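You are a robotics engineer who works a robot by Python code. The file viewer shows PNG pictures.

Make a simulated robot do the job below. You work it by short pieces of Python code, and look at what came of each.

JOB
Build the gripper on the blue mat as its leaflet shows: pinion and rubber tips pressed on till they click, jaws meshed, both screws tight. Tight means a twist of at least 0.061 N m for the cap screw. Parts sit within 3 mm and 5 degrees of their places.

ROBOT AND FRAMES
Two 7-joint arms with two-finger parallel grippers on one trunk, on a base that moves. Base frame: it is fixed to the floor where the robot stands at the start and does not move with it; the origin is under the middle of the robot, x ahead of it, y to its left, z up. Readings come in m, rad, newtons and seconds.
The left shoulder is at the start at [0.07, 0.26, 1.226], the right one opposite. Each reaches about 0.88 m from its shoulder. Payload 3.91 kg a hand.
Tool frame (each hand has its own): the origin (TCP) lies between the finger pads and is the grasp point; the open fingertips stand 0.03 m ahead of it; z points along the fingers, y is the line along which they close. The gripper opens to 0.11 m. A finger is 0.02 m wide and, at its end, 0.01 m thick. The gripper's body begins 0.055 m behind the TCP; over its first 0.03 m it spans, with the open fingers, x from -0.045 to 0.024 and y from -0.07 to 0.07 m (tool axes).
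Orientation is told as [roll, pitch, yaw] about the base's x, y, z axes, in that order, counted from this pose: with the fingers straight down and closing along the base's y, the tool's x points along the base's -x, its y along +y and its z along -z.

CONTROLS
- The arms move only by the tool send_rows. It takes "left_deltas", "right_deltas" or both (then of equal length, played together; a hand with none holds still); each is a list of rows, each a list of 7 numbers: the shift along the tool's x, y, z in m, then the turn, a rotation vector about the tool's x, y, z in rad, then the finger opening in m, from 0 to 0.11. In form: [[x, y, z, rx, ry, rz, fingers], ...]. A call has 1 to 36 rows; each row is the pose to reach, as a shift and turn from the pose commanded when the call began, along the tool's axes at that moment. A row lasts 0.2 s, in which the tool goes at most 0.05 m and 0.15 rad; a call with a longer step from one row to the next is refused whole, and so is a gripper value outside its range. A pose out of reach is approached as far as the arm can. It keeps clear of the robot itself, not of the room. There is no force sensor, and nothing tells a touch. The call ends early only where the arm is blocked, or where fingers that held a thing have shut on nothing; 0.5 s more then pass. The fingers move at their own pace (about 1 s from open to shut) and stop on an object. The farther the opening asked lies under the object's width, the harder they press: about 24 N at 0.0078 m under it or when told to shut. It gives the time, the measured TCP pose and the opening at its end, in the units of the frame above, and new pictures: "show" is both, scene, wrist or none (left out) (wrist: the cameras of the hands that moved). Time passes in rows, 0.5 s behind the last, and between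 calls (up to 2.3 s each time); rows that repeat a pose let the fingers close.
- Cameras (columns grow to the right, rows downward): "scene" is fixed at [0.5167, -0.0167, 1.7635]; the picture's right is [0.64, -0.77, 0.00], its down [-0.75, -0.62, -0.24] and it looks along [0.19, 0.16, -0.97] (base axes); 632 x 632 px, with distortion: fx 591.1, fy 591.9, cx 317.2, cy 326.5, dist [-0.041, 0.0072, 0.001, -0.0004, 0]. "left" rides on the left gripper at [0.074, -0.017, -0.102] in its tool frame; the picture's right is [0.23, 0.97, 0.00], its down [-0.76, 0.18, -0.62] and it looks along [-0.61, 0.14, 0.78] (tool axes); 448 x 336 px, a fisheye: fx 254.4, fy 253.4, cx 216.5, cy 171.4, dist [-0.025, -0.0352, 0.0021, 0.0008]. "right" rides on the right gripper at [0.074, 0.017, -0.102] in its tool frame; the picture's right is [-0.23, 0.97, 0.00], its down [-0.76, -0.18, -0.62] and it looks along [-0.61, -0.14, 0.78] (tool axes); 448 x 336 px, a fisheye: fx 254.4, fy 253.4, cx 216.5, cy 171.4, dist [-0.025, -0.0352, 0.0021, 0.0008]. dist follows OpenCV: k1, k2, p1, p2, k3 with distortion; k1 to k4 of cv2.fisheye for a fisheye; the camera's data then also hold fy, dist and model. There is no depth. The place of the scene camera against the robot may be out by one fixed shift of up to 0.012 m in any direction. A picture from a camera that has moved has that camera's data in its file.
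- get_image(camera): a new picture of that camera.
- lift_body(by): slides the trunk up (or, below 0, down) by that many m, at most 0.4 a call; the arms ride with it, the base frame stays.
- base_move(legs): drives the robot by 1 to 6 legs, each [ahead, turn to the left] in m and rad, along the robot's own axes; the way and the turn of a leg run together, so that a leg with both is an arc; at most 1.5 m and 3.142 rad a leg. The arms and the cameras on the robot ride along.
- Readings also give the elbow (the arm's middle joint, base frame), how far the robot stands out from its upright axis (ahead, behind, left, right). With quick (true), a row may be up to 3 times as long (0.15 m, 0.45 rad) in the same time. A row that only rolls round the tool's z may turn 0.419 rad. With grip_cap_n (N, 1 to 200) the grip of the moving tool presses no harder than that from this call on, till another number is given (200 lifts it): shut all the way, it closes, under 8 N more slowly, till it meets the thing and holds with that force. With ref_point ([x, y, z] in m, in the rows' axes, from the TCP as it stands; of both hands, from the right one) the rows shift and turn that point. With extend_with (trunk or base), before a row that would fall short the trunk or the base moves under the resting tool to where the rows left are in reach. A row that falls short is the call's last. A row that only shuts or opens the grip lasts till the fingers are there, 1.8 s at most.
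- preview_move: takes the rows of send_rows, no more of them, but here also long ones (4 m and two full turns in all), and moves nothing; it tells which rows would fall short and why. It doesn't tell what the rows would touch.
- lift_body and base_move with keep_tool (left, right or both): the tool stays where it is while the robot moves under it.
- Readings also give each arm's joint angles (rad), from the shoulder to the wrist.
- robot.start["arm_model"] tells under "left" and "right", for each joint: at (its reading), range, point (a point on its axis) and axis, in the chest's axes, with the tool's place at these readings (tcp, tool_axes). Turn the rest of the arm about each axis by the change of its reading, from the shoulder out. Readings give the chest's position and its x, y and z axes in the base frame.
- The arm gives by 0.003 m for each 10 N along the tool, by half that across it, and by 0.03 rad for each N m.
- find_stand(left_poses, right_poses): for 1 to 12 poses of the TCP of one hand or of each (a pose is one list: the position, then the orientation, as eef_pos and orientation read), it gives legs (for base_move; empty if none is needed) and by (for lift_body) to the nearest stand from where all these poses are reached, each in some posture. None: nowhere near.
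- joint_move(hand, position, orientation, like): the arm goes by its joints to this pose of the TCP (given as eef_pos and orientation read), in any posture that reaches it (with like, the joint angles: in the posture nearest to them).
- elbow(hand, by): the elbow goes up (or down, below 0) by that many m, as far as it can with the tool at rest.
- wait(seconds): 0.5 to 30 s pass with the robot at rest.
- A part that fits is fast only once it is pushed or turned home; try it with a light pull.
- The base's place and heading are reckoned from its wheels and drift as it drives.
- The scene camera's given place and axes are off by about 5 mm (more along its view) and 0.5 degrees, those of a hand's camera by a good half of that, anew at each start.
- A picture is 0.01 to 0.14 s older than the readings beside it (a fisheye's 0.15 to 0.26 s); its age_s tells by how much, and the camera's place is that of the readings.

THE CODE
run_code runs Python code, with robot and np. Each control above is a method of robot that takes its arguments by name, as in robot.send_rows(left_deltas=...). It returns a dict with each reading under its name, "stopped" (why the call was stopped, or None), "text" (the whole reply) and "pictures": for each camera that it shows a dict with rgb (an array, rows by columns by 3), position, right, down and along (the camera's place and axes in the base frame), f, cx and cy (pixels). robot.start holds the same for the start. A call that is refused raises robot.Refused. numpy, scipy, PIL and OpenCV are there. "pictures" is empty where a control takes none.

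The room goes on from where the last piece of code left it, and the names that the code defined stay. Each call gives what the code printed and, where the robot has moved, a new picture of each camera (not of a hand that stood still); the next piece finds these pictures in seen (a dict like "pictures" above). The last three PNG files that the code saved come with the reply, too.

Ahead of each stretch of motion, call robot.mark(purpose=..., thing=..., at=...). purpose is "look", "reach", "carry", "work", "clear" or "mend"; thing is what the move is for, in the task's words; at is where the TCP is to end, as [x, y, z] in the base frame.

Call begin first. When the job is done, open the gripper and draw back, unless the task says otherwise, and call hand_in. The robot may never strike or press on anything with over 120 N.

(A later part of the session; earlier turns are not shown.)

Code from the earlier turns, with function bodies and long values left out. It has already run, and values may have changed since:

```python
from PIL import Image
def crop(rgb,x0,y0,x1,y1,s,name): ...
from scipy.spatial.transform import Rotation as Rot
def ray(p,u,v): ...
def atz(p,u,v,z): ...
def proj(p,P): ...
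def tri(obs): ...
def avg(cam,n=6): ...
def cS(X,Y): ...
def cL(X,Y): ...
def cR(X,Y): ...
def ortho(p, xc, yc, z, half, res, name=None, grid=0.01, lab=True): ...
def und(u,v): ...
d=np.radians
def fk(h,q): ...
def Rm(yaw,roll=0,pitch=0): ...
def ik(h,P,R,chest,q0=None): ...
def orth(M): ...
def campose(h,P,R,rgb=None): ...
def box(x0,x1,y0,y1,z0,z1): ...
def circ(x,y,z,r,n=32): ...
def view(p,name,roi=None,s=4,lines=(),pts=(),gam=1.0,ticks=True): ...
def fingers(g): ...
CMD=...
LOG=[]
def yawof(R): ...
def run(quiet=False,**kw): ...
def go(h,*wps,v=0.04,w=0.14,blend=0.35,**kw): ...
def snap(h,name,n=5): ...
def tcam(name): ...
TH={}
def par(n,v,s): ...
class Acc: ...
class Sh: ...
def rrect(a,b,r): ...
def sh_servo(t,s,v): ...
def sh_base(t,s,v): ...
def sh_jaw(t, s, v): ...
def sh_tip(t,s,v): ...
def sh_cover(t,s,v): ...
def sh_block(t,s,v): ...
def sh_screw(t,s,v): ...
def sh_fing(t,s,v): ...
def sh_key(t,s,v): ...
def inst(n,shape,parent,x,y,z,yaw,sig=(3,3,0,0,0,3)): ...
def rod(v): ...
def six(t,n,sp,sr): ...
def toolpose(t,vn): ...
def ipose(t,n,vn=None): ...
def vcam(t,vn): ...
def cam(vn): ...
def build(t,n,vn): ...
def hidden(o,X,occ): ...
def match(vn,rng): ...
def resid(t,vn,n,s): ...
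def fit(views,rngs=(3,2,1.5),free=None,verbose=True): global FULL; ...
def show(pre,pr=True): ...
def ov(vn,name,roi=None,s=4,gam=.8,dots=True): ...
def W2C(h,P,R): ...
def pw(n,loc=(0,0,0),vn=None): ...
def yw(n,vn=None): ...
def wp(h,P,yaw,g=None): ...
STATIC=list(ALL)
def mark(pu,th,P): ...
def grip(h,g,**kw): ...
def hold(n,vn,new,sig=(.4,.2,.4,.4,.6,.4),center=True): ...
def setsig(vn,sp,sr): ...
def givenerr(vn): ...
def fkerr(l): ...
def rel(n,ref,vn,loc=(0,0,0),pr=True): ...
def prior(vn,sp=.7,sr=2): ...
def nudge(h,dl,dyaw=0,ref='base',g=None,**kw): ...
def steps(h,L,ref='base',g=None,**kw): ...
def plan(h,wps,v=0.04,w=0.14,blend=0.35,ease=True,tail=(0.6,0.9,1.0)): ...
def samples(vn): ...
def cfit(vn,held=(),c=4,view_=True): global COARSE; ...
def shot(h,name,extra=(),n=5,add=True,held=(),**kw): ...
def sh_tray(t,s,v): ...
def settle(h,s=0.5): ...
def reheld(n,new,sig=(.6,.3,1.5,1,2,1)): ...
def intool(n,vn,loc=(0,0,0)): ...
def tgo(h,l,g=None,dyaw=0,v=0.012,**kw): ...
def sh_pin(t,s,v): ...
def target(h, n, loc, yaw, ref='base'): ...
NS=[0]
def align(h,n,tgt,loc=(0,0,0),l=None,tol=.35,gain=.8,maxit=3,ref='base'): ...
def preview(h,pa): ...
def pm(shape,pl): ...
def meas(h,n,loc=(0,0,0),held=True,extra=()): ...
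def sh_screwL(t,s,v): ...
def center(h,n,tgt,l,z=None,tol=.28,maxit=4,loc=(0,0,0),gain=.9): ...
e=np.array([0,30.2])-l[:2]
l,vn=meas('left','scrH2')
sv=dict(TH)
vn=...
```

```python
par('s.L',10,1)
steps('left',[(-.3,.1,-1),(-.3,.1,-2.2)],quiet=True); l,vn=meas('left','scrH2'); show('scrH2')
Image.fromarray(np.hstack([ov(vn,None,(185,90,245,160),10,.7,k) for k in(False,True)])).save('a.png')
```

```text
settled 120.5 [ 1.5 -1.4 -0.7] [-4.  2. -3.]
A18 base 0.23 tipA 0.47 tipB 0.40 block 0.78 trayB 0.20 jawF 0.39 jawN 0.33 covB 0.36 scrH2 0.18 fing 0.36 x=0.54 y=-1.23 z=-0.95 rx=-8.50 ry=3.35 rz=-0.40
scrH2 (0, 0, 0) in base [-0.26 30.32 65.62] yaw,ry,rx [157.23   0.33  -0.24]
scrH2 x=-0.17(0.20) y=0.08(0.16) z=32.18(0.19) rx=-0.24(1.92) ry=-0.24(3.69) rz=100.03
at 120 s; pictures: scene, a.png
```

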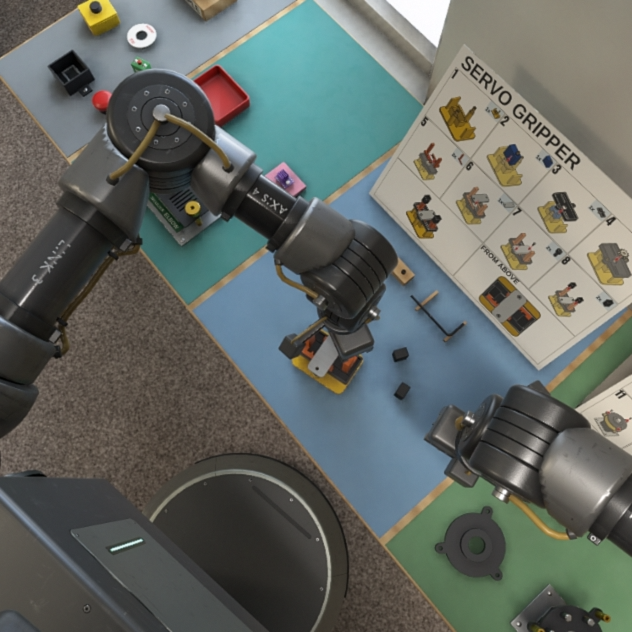

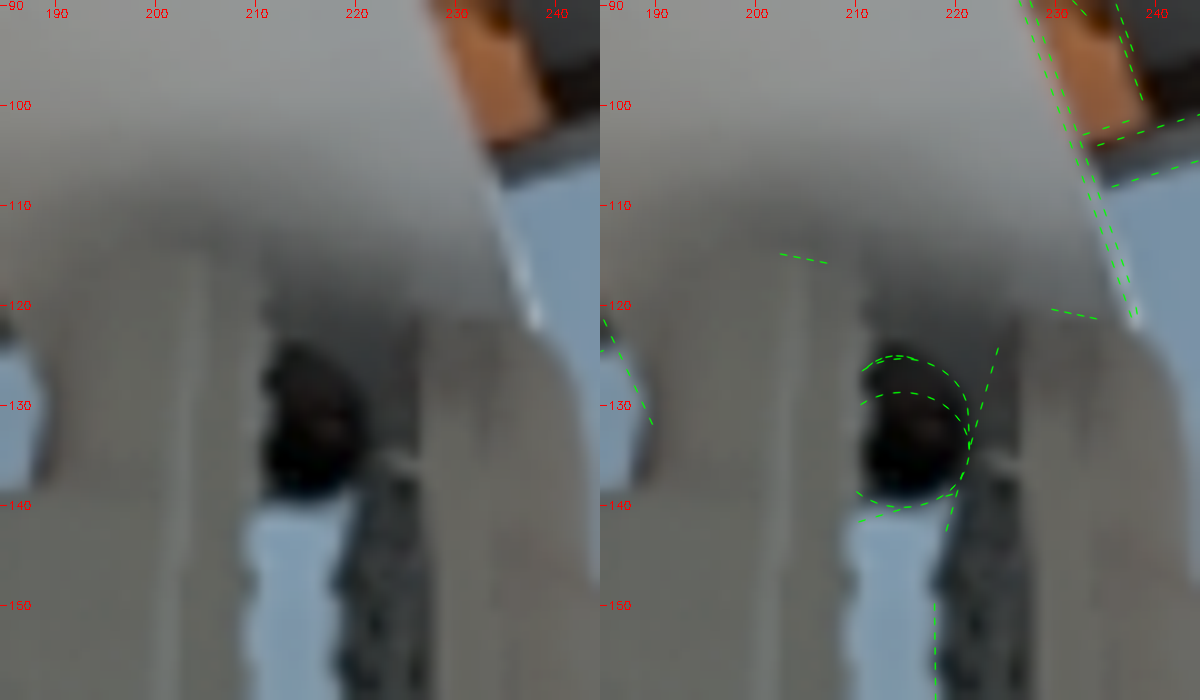

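```python
steps('left',[(0,0,-1),(0,0,-2)],quiet=True); l,vn=meas('left','scrH2'); show('scrH2')
```

```text
settled 121.6 [ 1.5 -1.3  1.2] [-5.  0. -3.]
A19 base 0.28 tipA 0.45 tipB 0.32 block 0.87 trayB 0.20 jawF 0.37 jawN 0.33 covB 0.36 scrH2 0.17 fing 0.29 x=0.47 y=-1.21 z=1.05 rx=-8.04 ry=1.01 rz=-1.13
scrH2 (0, 0, 0) in base [-0.29 30.34 65.64] yaw,ry,rx [157.18   0.28  -0.24]
scrH2 x=-0.19(0.20) y=0.08(0.16) z=32.17(0.19) rx=-0.20(1.90) ry=-0.12(3.66) rz=100.03
at 122 s; pictures: scene
```

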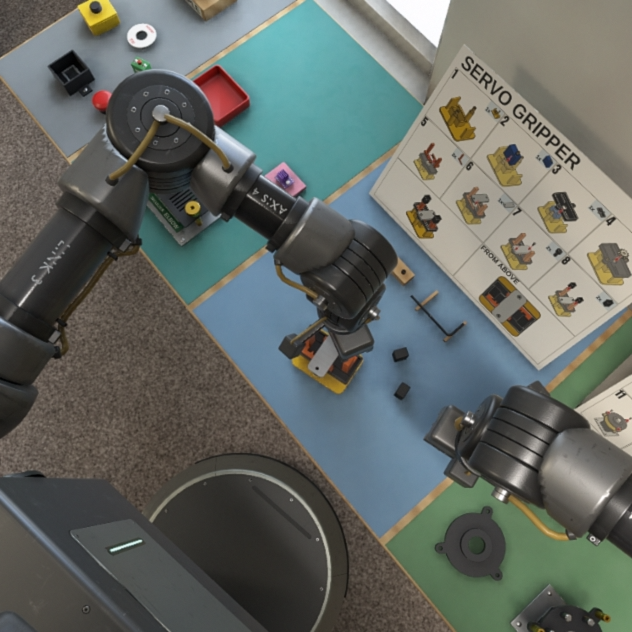

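```python
def roll(h,deg,g=None,dz=0,rate=0.36,**kw):
    # clockwise from above for deg>0
    a=d(deg); n=int(np.ceil(abs(a)/rate))+1; w=np.ones(n); w[0]=w[-1]=.5; f=np.cumsum(w)/w.sum(); P0,R0_,g0=CMD[h]; g=g0 if g is None else g
    r=robot.send_rows(**{h+'_deltas':[[0,0,float(dz*1e-3*x),0,0,float(a*x),float(g)] for x in f]},**kw)
    CMD[h]=[P0+R0_@[0,0,dz*1e-3],R0_@rod([0,0,a]),g]; e=np.array(r[h+'_eef_pos']); o=r[h+'_orientation']; Rr=Rm(o[2],o[0],o[1]); LOG.append((h,CMD[h][0].copy(),CMD[h][1].copy(),e,Rr,r))
    print(h,'t',r['t'],'yaw %.1f'%np.degrees(yawof(CMD[h][1])[2]),'err',((e-CMD[h][0])*1e3).round(1),(Rot.from_matrix(Rr@CMD[h][1].T).as_rotvec()*1e3).round(0),'gap',r[h+'_finger_gap'],'q',r[h+'_joint angles'])
    if r['stopped']: print('STOPPED',r['text']); raise RuntimeError('stopped')
def meas2(h,n,loc=(0,0,0),held=True,wait=True):
    if wait: settle(h)
    for k in('x','y','rz'): par('base:'+k,TH['base:'+k],3)
    NS[0]+=1; vn='A%d'%NS[0]; shot(h,vn,[n] if n and n not in STATIC else [],held=([n] if held and n else [])+['base'],add=False); print(' base',show('base',False))
    return (rel(n,'base',vn,loc)[0] if n else None),vn
mark('work','first screw',CMD['left'][0]*1e3-[0,0,1])
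roll('left',150); l,vn=meas2('left','scrH2'); show('scrH2')
ov(vn,'a.png',(60,0,400,240),4)
```

```text
left t 123.8 yaw -177.0 err [ 0.6 -1.7  0.9] [-1. -3. -1.] gap 0.0076 q [1.815, 0.133, -2.201, 1.826, -0.937, 0.093, 0.129]
settled 124.3 [ 0.6 -1.7  0.9] [-1. -3. -3.]
A20 base 0.34 tipA 0.19 tipB 0.19 trayB 0.29 jawF 0.26 jawN 0.33 covB 0.25 scrH2 0.21 fing 0.28 x=0.72 y=-2.56 z=0.37 rx=0.04 ry=-1.43 rz=-3.02
 base x=670.31 y=88.27 z=0.00 rx=0.00 ry=0.00 rz=-84.17
scrH2 (0, 0, 0) in base [-0.11 29.82 64.95] yaw,ry,rx [ 7.01 -0.76  1.57]
scrH2 x=-0.22(0.18) y=0.04(0.15) z=32.17(0.19) rx=-0.47(1.87) ry=1.60(3.16) rz=100.03
at 124 s; pictures: scene, left, a.png
```

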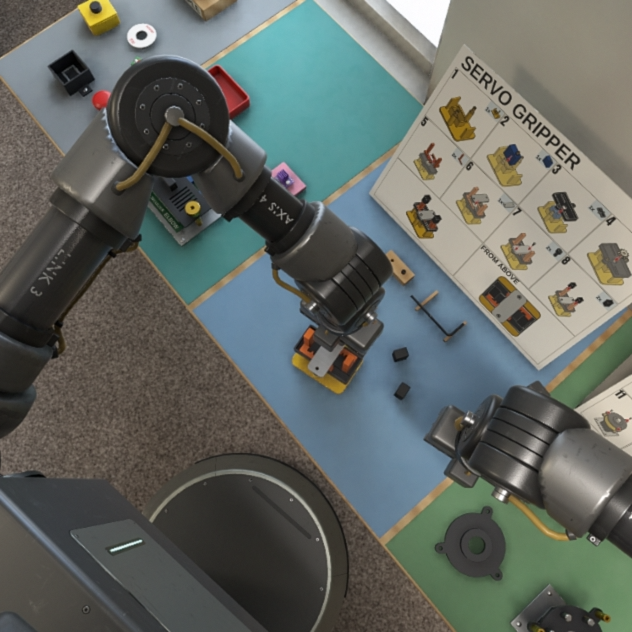

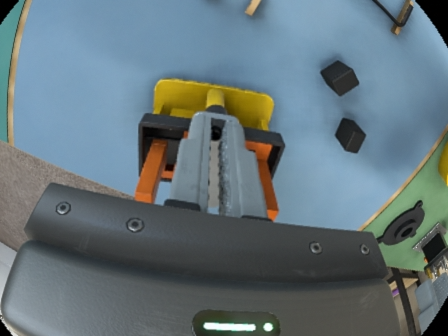

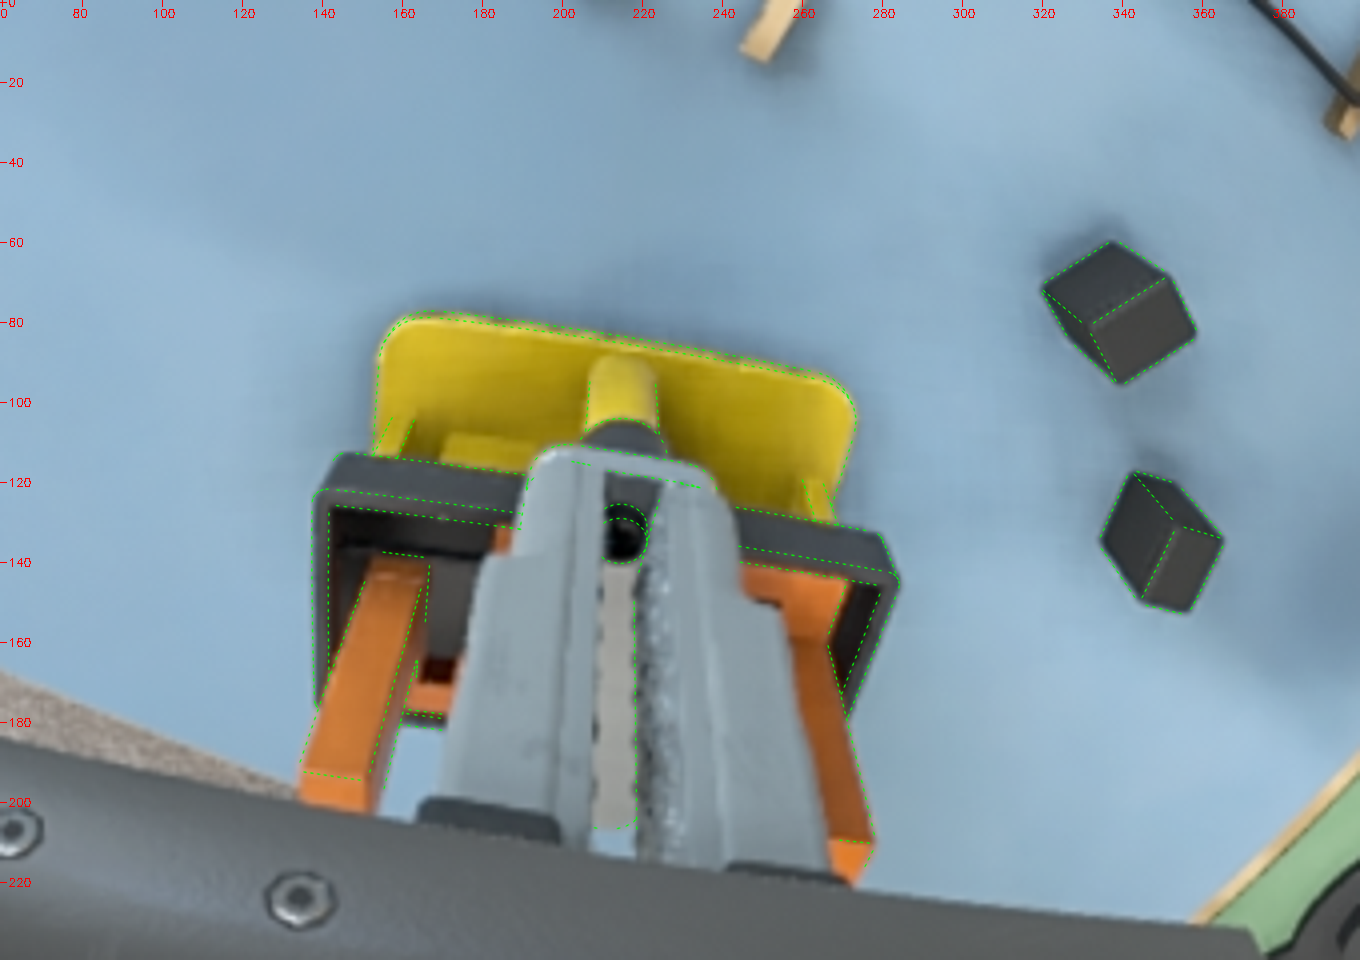

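```python
tgo('left',(0,0,.5),quiet=True)
roll('left',163); l,vn=meas2('left','scrH2'); show('scrH2')
ov(vn,'a.png',(60,0,400,240),4)
```

```text
left t 126.9 yaw 20.0 err [ 1.5 -1.5  1.5] [ 1. -3. -3.] gap 0.0076 q [1.845, 0.11, -2.258, 1.831, -0.874, 0.106, -2.697]
settled 127.4 [ 1.2 -1.3  1.5] [ 1. -3. -3.]
A21 base 0.28 tipA 0.27 tipB 0.23 trayB 0.20 jawF 0.32 jawN 0.34 covB 0.23 scrH2 0.22 fing 0.24 x=1.25 y=-2.33 z=0.23 rx=0.15 ry=0.00 rz=-2.28
 base x=670.60 y=88.03 z=0.00 rx=0.00 ry=0.00 rz=-83.85
scrH2 (0, 0, 0) in base [-0.48 30.41 64.29] yaw,ry,rx [-156.25   -0.52   -0.18]
scrH2 x=-0.14(0.19) y=0.03(0.16) z=32.19(0.19) rx=-0.54(1.90) ry=-0.09(3.26) rz=100.03
at 127 s; pictures: scene, left, a.png
```

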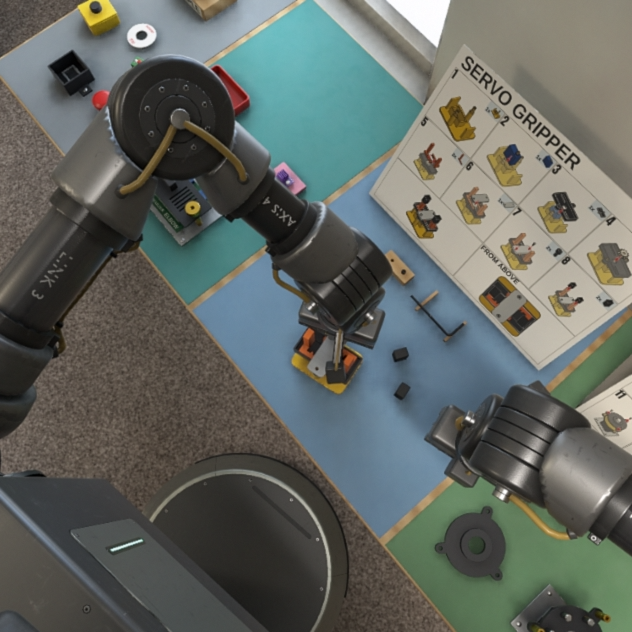

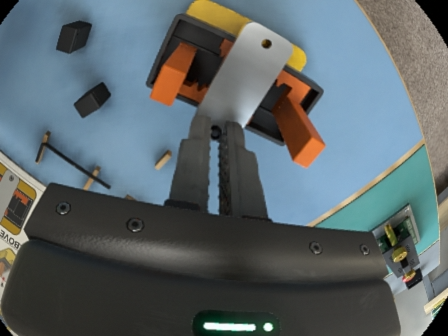

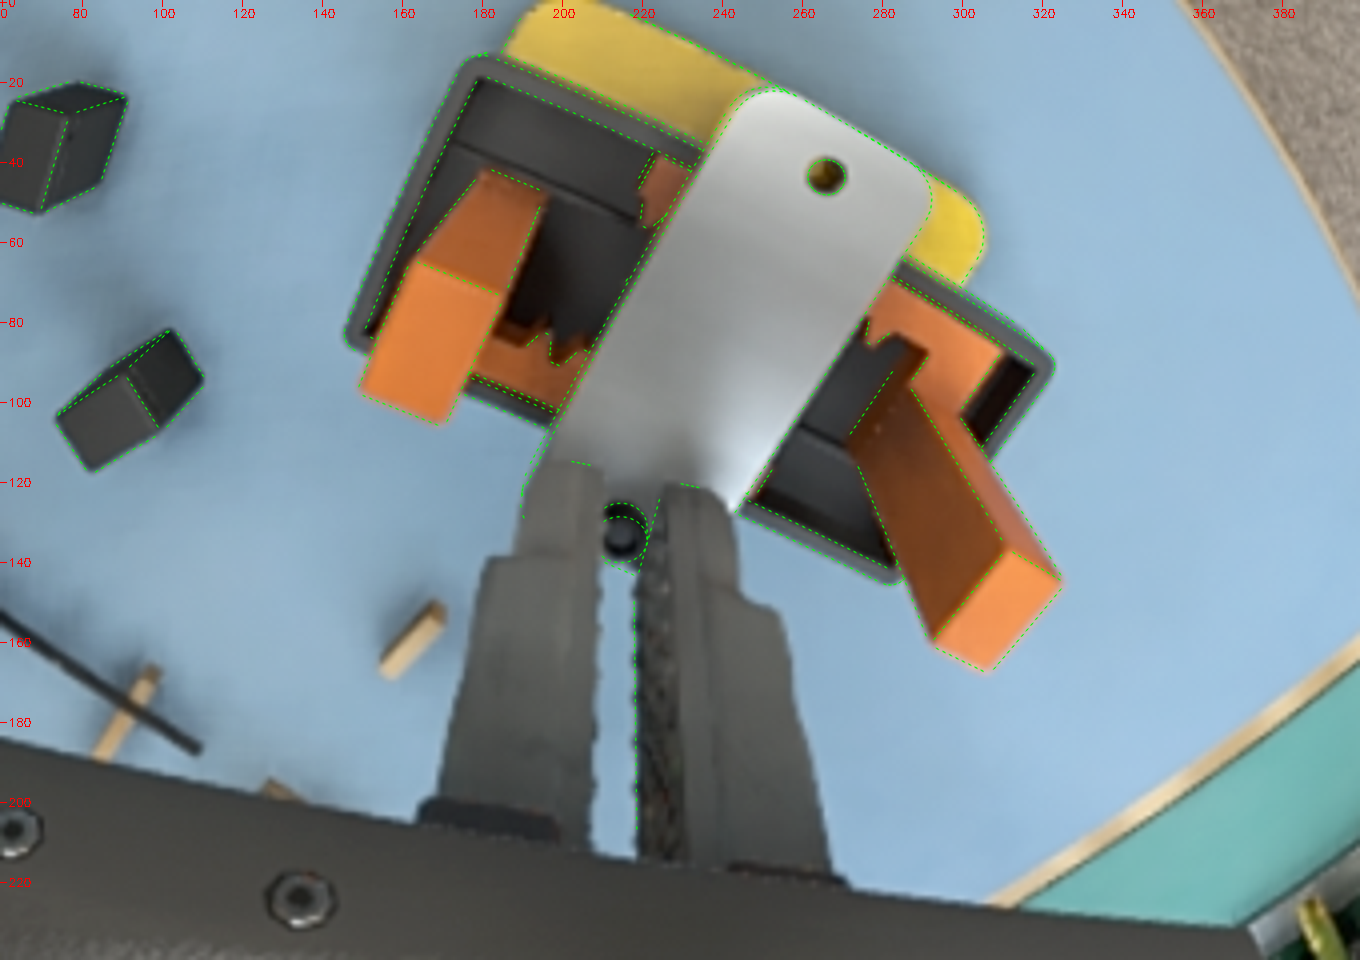

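```python
inst('scrF',sh_screw,'base',0,30.2,64.3,0,(.4,.4,1,0,0,0))
tgo('left',(0,0,-1.7),0.016,quiet=True)
roll('left',-313,rate=.4)
l,vn=meas2('left','scrF'); lt=intool('scrF',vn)
Image.fromarray(np.hstack([ov(vn,None,(185,100,245,160),10,.5,k) for k in(False,True)])).save('a.png')
```

```text
left t 132.0 yaw -27.0 err [ 1.1 -1.6 -1.4] [ 1. -2.  0.] gap 0.0165 q [1.646, 0.218, -1.92, 1.792, -1.234, -0.003, 2.667]
settled 132.5 [ 0.4 -1.4 -2.5] [ 5. -1. -3.]
A22 base 0.19 tipA 0.24 tipB 0.23 trayB 0.17 jawF 0.40 jawN 0.28 covB 0.30 scrF 0.30 fing 0.25 x=0.81 y=-1.76 z=-1.59 rx=2.15 ry=1.27 rz=-2.31
 base x=670.82 y=88.26 z=0.00 rx=0.00 ry=0.00 rz=-83.99
scrF (0, 0, 0) in base [-0.2  30.36 64.67] yaw,ry,rx [0. 0. 0.]
scrF in tool [-1.04 -0.25 31.69] yaw diff -56.86
at 132 s; pictures: scene, left, a.png
```

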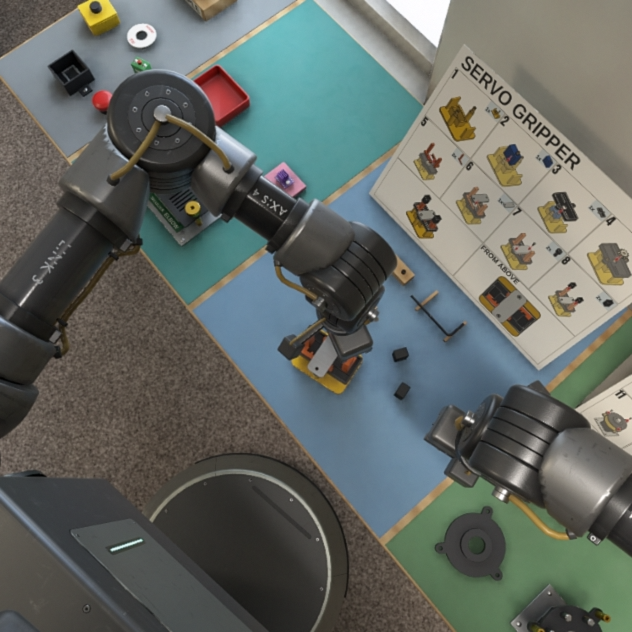

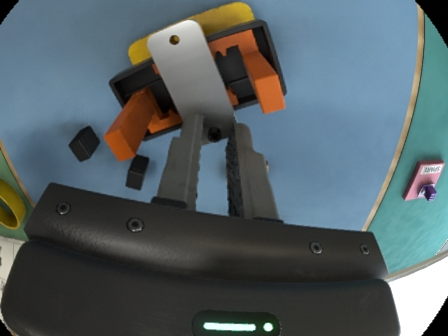

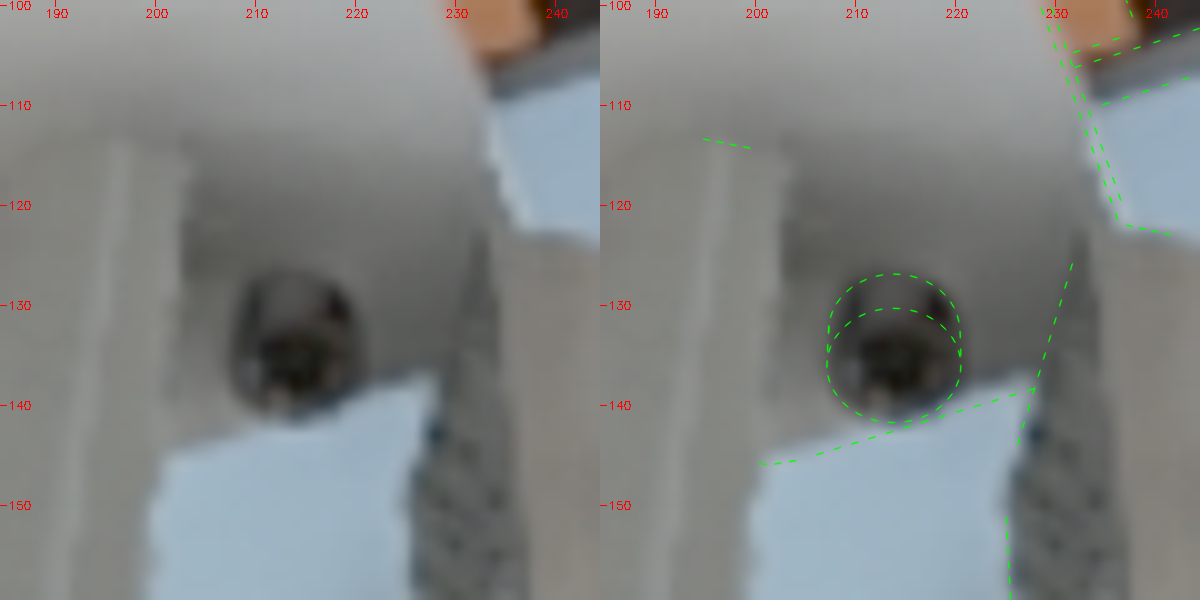

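```python
tgo('left',(-.6,-.1,-.6),quiet=True); l,vn=meas2('left','scrF'); lt=intool('scrF',vn)
if 32.2<lt[2]<33.4 and abs(lt[0])<.7:
    grip('left',0.0)
    inst('scrH3',sh_screw,'tool',lt[0],0,lt[2],0,(.3,.2,.3,0,0,0))
    tgo('left',(0,0,2.5),quiet=True)
    roll('left',200); l,vn=meas2('left','scrH3'); show('scrH3')
ov(vn,'a.png',(60,0,400,240),4)
```

```text
settled 133.5 [ 0.1 -0.5 -0.3] [ 5. -1. -3.]
A23 base 0.42 tipA 0.23 tipB 0.24 trayB 0.19 jawF 0.40 jawN 0.27 covB 0.34 scrF 0.26 fing 0.20 x=0.40 y=-1.43 z=-0.31 rx=2.06 ry=1.17 rz=-2.70
 base x=670.80 y=88.24 z=0.00 rx=0.00 ry=0.00 rz=-83.98
scrF (0, 0, 0) in base [-0.22 30.36 64.68] yaw,ry,rx [0. 0. 0.]
scrF in tool [-0.92 -0.25 33.56] yaw diff -56.82
at 133 s; pictures: scene, a.png
```

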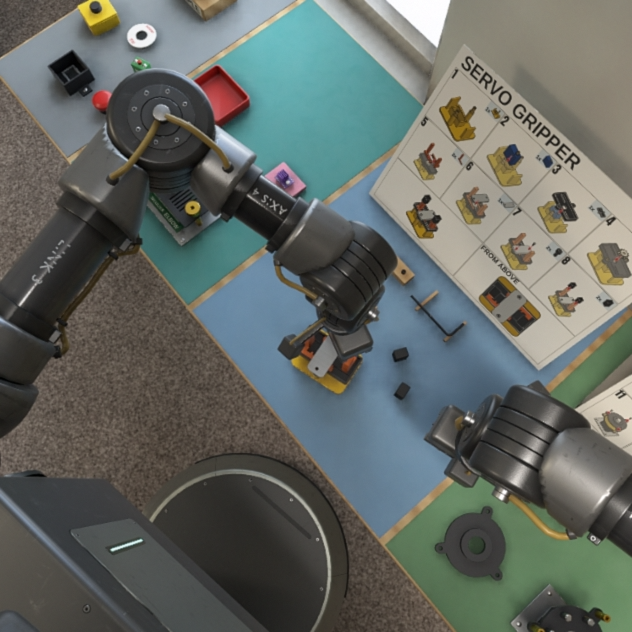

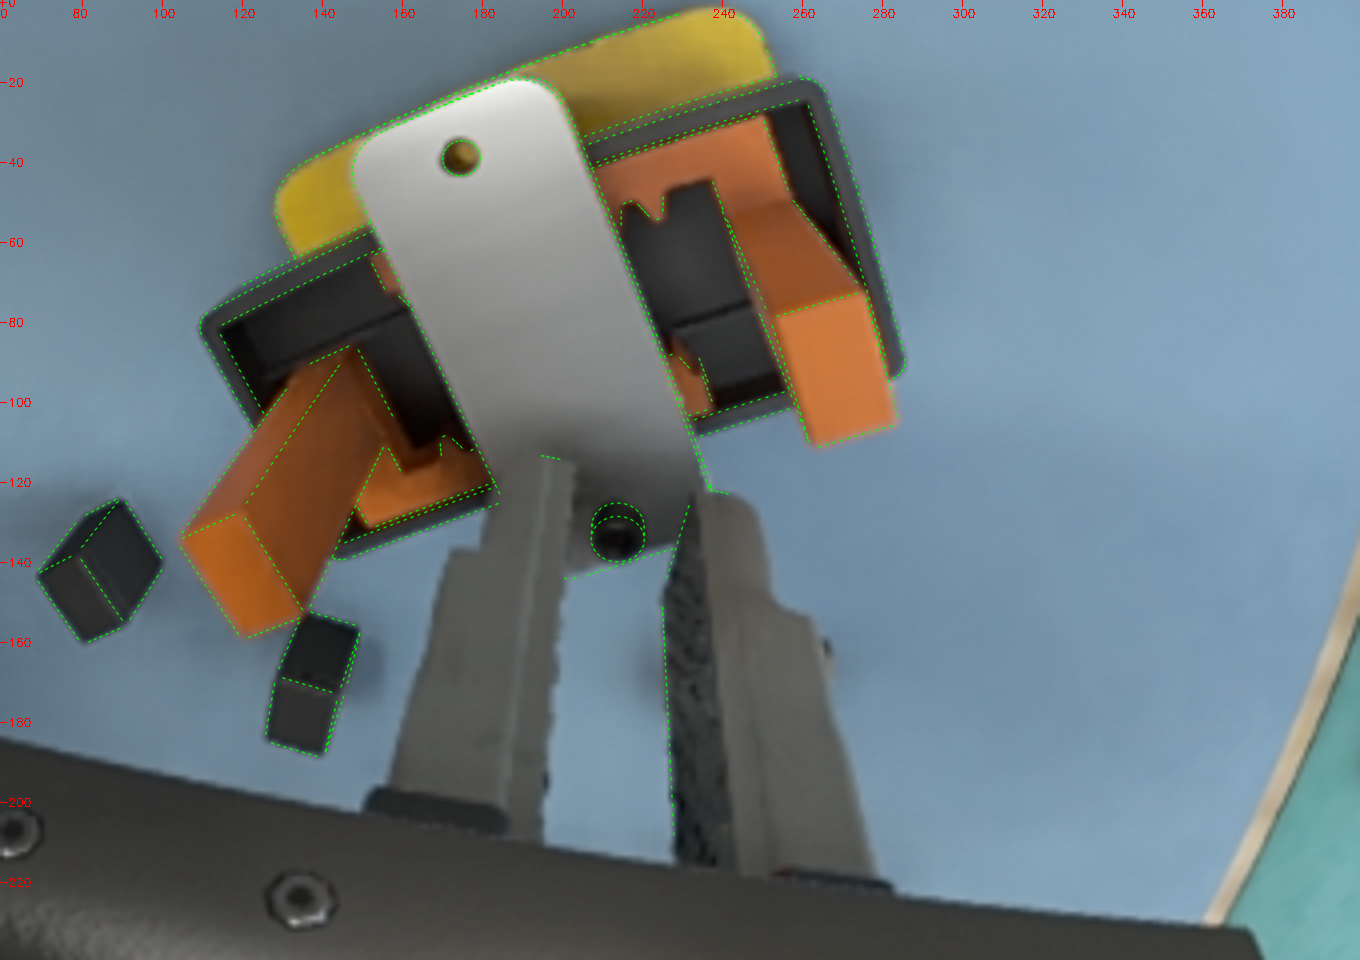

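```python
tgo('left',(-.45,-.1,.3),quiet=True); grip('left',0.0)
inst('scrH3',sh_screw,'tool',0,0,32.7,0,(.6,.2,.7,0,0,0))
l,vn=meas2('left','scrF',held=False); lt=intool('scrF',vn)
inst('scrH3',sh_screw,'tool',lt[0],0,lt[2],0,(.3,.2,.3,0,0,0))
if lt[2]<33.8 and abs(lt[0])<1.1:
    tgo('left',(0,0,2.5),quiet=True)
    roll('left',200); l,vn=meas2('left','scrH3'); show('scrH3')
ov(vn,'a.png',(60,0,400,240),4)
```

```text
left t 134.4 cmd [0.7003 0.0934 0.8987] yaw -27.0 err mm [ 0.1 -1.4  1.6] mrad [ 5. -1. -3.] gap 0.0073 q [1.648, 0.215, -1.916, 1.787, -1.236, 0.002, 2.663]
settled 134.9 [ 0.1 -1.4  1.6] [ 5. -1. -3.]
A24 base 0.30 tipA 0.23 tipB 0.21 block 0.25 trayB 0.20 jawF 0.39 jawN 0.27 covB 0.38 scrF 0.21 fing 0.35 x=0.78 y=-1.83 z=-0.10 rx=2.20 ry=0.77 rz=-2.30
 base x=670.62 y=88.33 z=0.00 rx=0.00 ry=0.00 rz=-83.93
scrF (0, 0, 0) in base [-0.22 30.36 64.68] yaw,ry,rx [0. 0. 0.]
scrF in tool [ 0.27  0.04 33.48] yaw diff -56.80
left t 137.9 yaw 133.0 err [-0.8  0.   2.1] [ 4. -2.  2.] gap 0.0072 q [1.819, 0.127, -2.211, 1.822, -0.929, 0.099, -0.738]
settled 138.4 [-0.8 -0.1  2.1] [ 4. -2.  2.]
A25 base 0.49 tipA 0.17 trayB 0.30 pinB 0.62 jawF 0.30 jawN 0.47 covB 0.13 scrH3 0.25 fing 0.41 x=-0.58 y=-0.92 z=1.24 rx=0.34 ry=-1.53 rz=1.75
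 base x=670.35 y=88.42 z=0.00 rx=0.00 ry=0.00 rz=-83.89
scrH3 (0, 0, 0) in base [-0.72 29.77 63.56] yaw,ry,rx [-143.01    0.05   -0.08]
scrH3 x=0.21(0.18) y=-0.01(0.15) z=33.44(0.27) rx=0.00 ry=0.00 rz=0.00
at 138 s; pictures: scene, left, a.png
```

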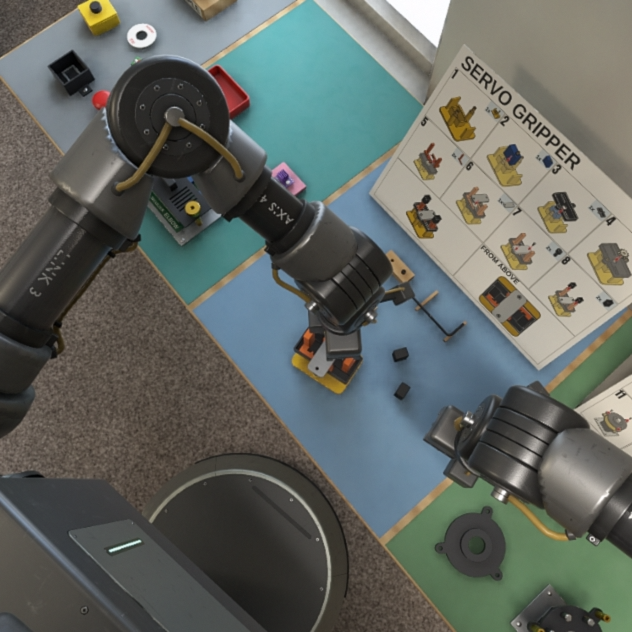

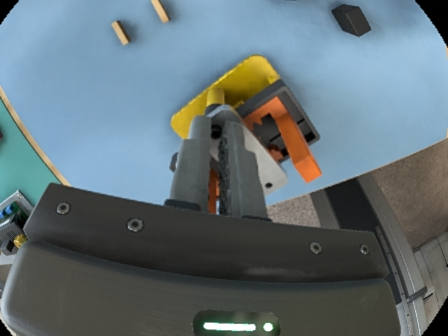

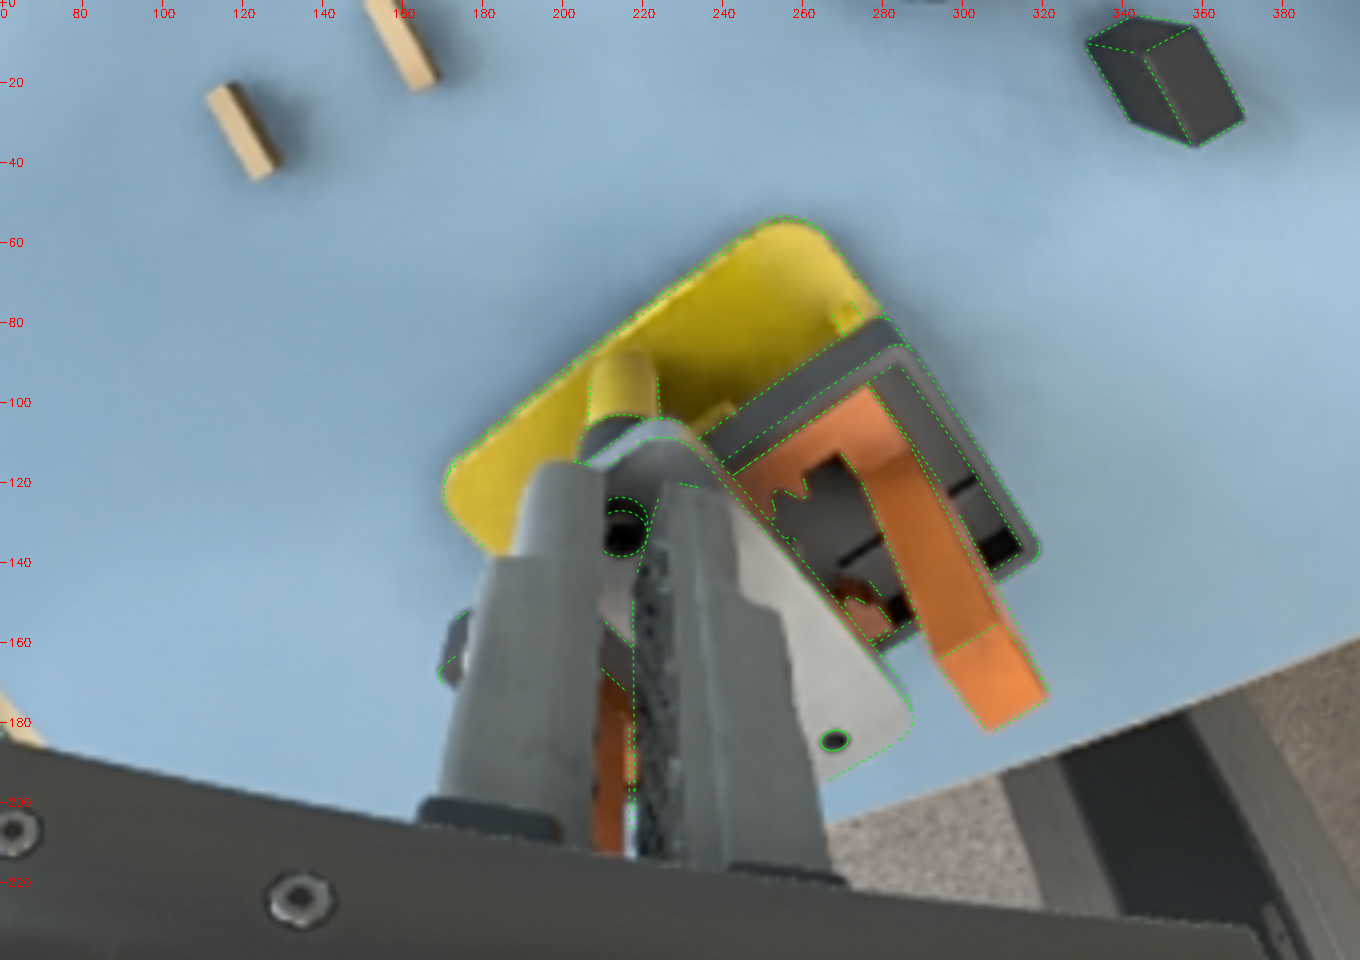

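```python
tgo('left',(0,0,2.2),quiet=True)
y0=TH['base:rz']; TV=[]
for k in range(3):
    roll('left',39,rate=.3); l,vn=meas2('left','scrH3'); TV.append(vn)
    if abs(TH['base:rz']-y0)>2: break
Image.fromarray(np.hstack([view(cam(v_),None,(200,115,232,147),13,gam=.5) for v_ in['A25']+TV])).save('b.png')
ov(vn,'a.png',(60,0,400,240),4)
```

```text
left t 140.0 yaw 94.0 err [ 0.1 -0.8  3.2] [ 4. -1.  3.] gap 0.0072 q [1.827, 0.122, -2.224, 1.822, -0.918, 0.105, -1.414]
settled 140.5 [ 0.1 -0.8  3.1] [ 5. -1.  2.]
A26 base 0.27 block 0.13 scrB 0.15 trayB 0.38 pinB 0.59 jawF 0.23 jawN 0.17 covB 0.27 scrH3 0.32 fing 0.40 x=1.07 y=-0.82 z=3.09 rx=3.94 ry=-2.24 rz=2.66
 base x=671.72 y=88.52 z=0.00 rx=0.00 ry=0.00 rz=-84.09
scrH3 (0, 0, 0) in base [-1.06 29.92 63.32] yaw,ry,rx [178.24  -0.22  -0.14]
left t 141.7 yaw 55.0 err [ 0.5 -1.1  2.8] [ 3. -5.  4.] gap 0.0072 q [1.838, 0.115, -2.244, 1.827, -0.892, 0.101, -2.087]
settled 142.2 [ 0.5 -1.1  2.8] [ 2. -8.  1.]
A27 base 0.50 tipB 0.24 block 0.17 scrB 0.38 trayB 0.28 jawF 0.28 jawN 0.32 covB 0.17 scrH3 0.29 fing 0.35 x=0.82 y=-1.15 z=2.96 rx=1.64 ry=-7.24 rz=0.96
 base x=671.17 y=88.45 z=0.00 rx=0.00 ry=0.00 rz=-84.11
scrH3 (0, 0, 0) in base [-0.85 30.42 63.27] yaw,ry,rx [139.17  -0.31  -0.29]
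left t 143.5 yaw 16.0 err [ 0.5 -1.8  3.2] [ 4. -2.  1.] gap 0.0072 q [1.845, 0.103, -2.265, 1.822, -0.869, 0.11, -2.763]
settled 144.0 [ 0.5 -1.8  3.2] [ 4. -2.  1.]
A28 base 0.19 tipA 0.27 tipB 0.21 trayB 0.18 pinB 1.30 jawF 0.23 jawN 0.34 covB 0.40 scrH3 0.40 fing 0.43 x=1.06 y=-2.06 z=2.73 rx=1.59 ry=0.51 rz=2.02
 base x=670.96 y=87.81 z=0.00 rx=0.00 ry=0.00 rz=-84.11
scrH3 (0, 0, 0) in base [-0.47 30.51 62.95] yaw,ry,rx [100.23   0.     0.1 ]
at 144 s; pictures: scene, left, b.png, a.png
```

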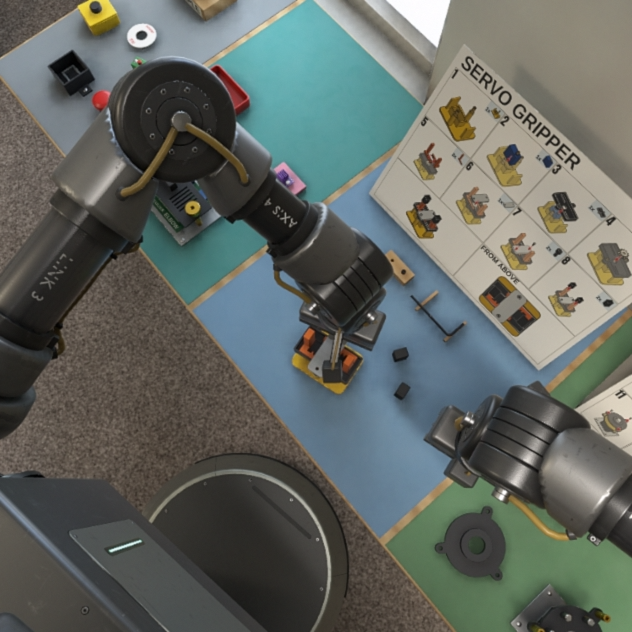

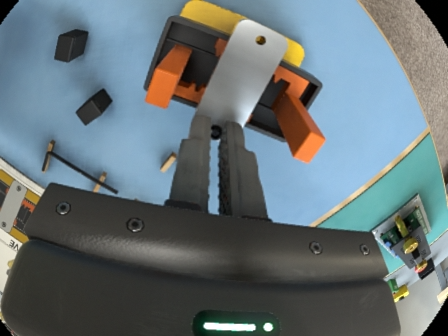

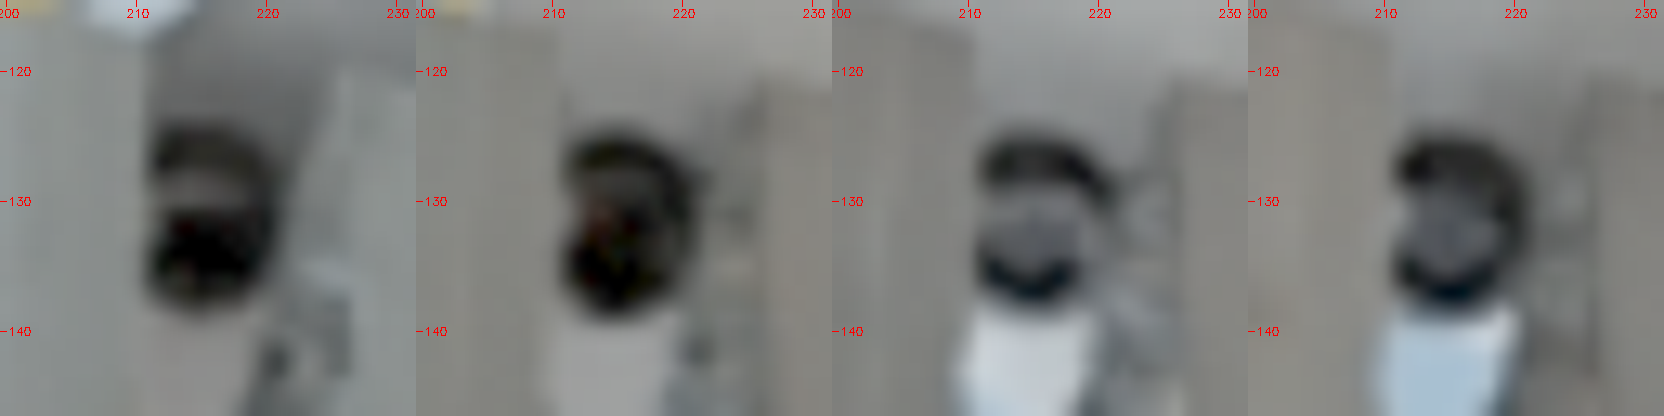

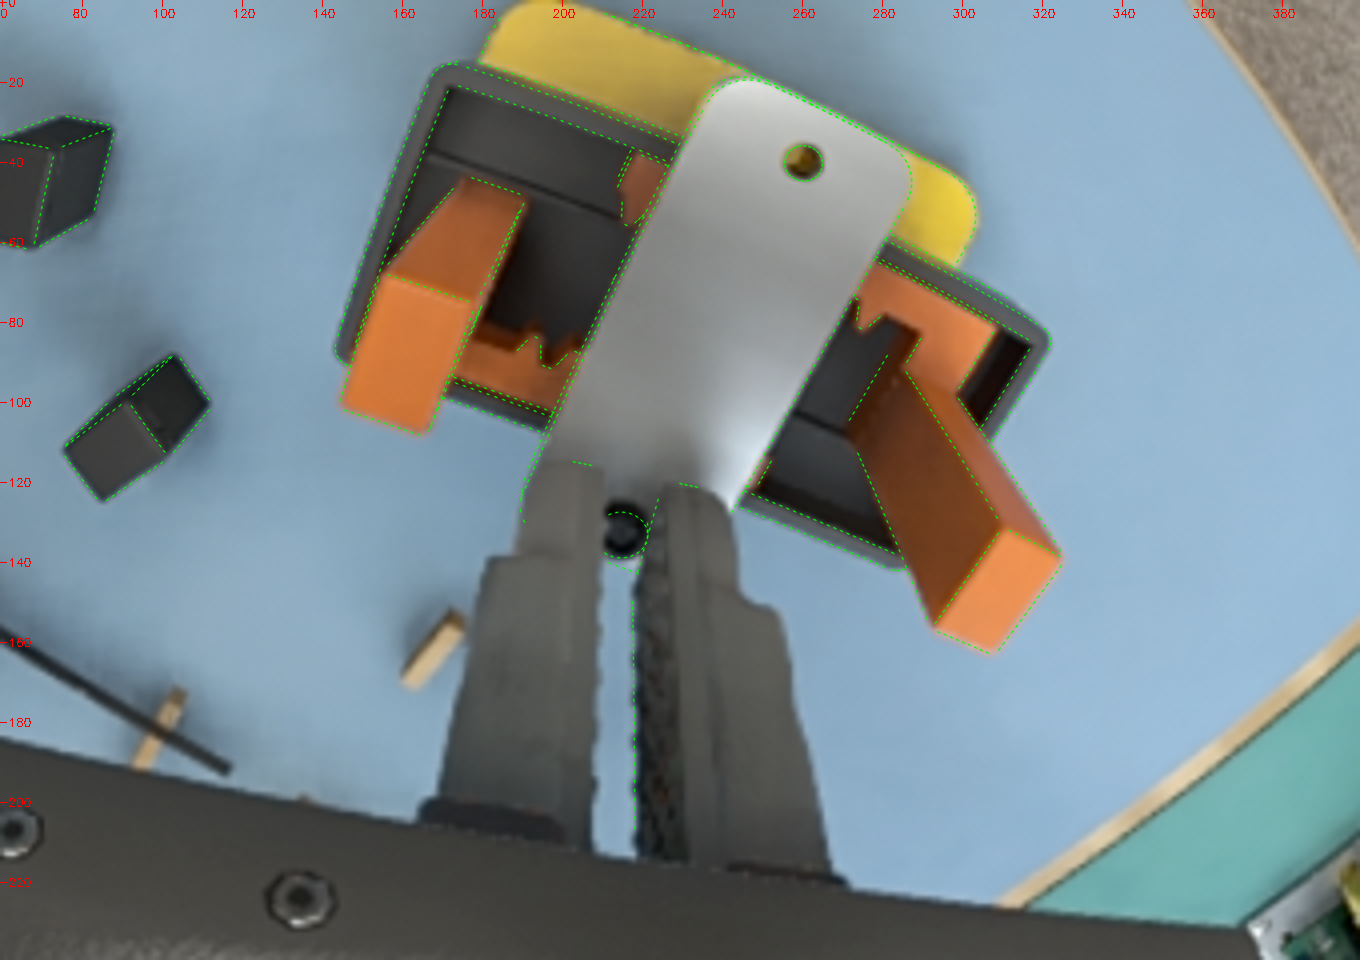

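```python
print(TH['tz']); show('scrH3')
tgo('left',(0,0,-3.2),0.016,quiet=True)
roll('left',-200,rate=.4)
par('scrF:z',63,.6); par('scrF:x',-.3,.3); par('scrF:y',30.2,.3)
l,vn=meas2('left','scrF'); lt=intool('scrF',vn); intool('covB',vn,(0,30.2,TH['c.t']))
Image.fromarray(np.hstack([ov(vn,None,(185,100,245,160),10,.5,k) for k in(False,True)])).save('a.png')
```

```text
800.4854517332769
scrH3 x=0.03(0.24) y=0.05(0.16) z=33.33(0.28) rx=0.00 ry=0.00 rz=0.00
left t 147.2 yaw -144.0 err [ 0.7 -0.2  0.1] [-2. -1.  1.] gap 0.0162 q [1.663, 0.218, -1.934, 1.796, -1.215, 0.012, 0.628]
settled 147.7 [ 0.7 -0.6 -0. ] [-1. -1. -2.]
A29 base 0.46 tipA 0.16 tipB 0.21 block 0.14 scrB 0.23 trayB 0.26 jawF 0.41 jawN 0.27 covB 0.37 scrF 0.23 fing 0.24 x=0.78 y=0.03 z=-0.06 rx=-2.74 ry=-0.04 rz=-1.66
 base x=670.08 y=88.63 z=0.00 rx=0.00 ry=0.00 rz=-84.31
scrF (0, 0, 0) in base [-0.09 29.95 63.84] yaw,ry,rx [0. 0. 0.]
scrF in tool [-1.9   0.62 32.86] yaw diff 59.78
covB in tool [-1.74  0.78 33.57] yaw diff 59.33
at 148 s; pictures: scene, left, a.png
```

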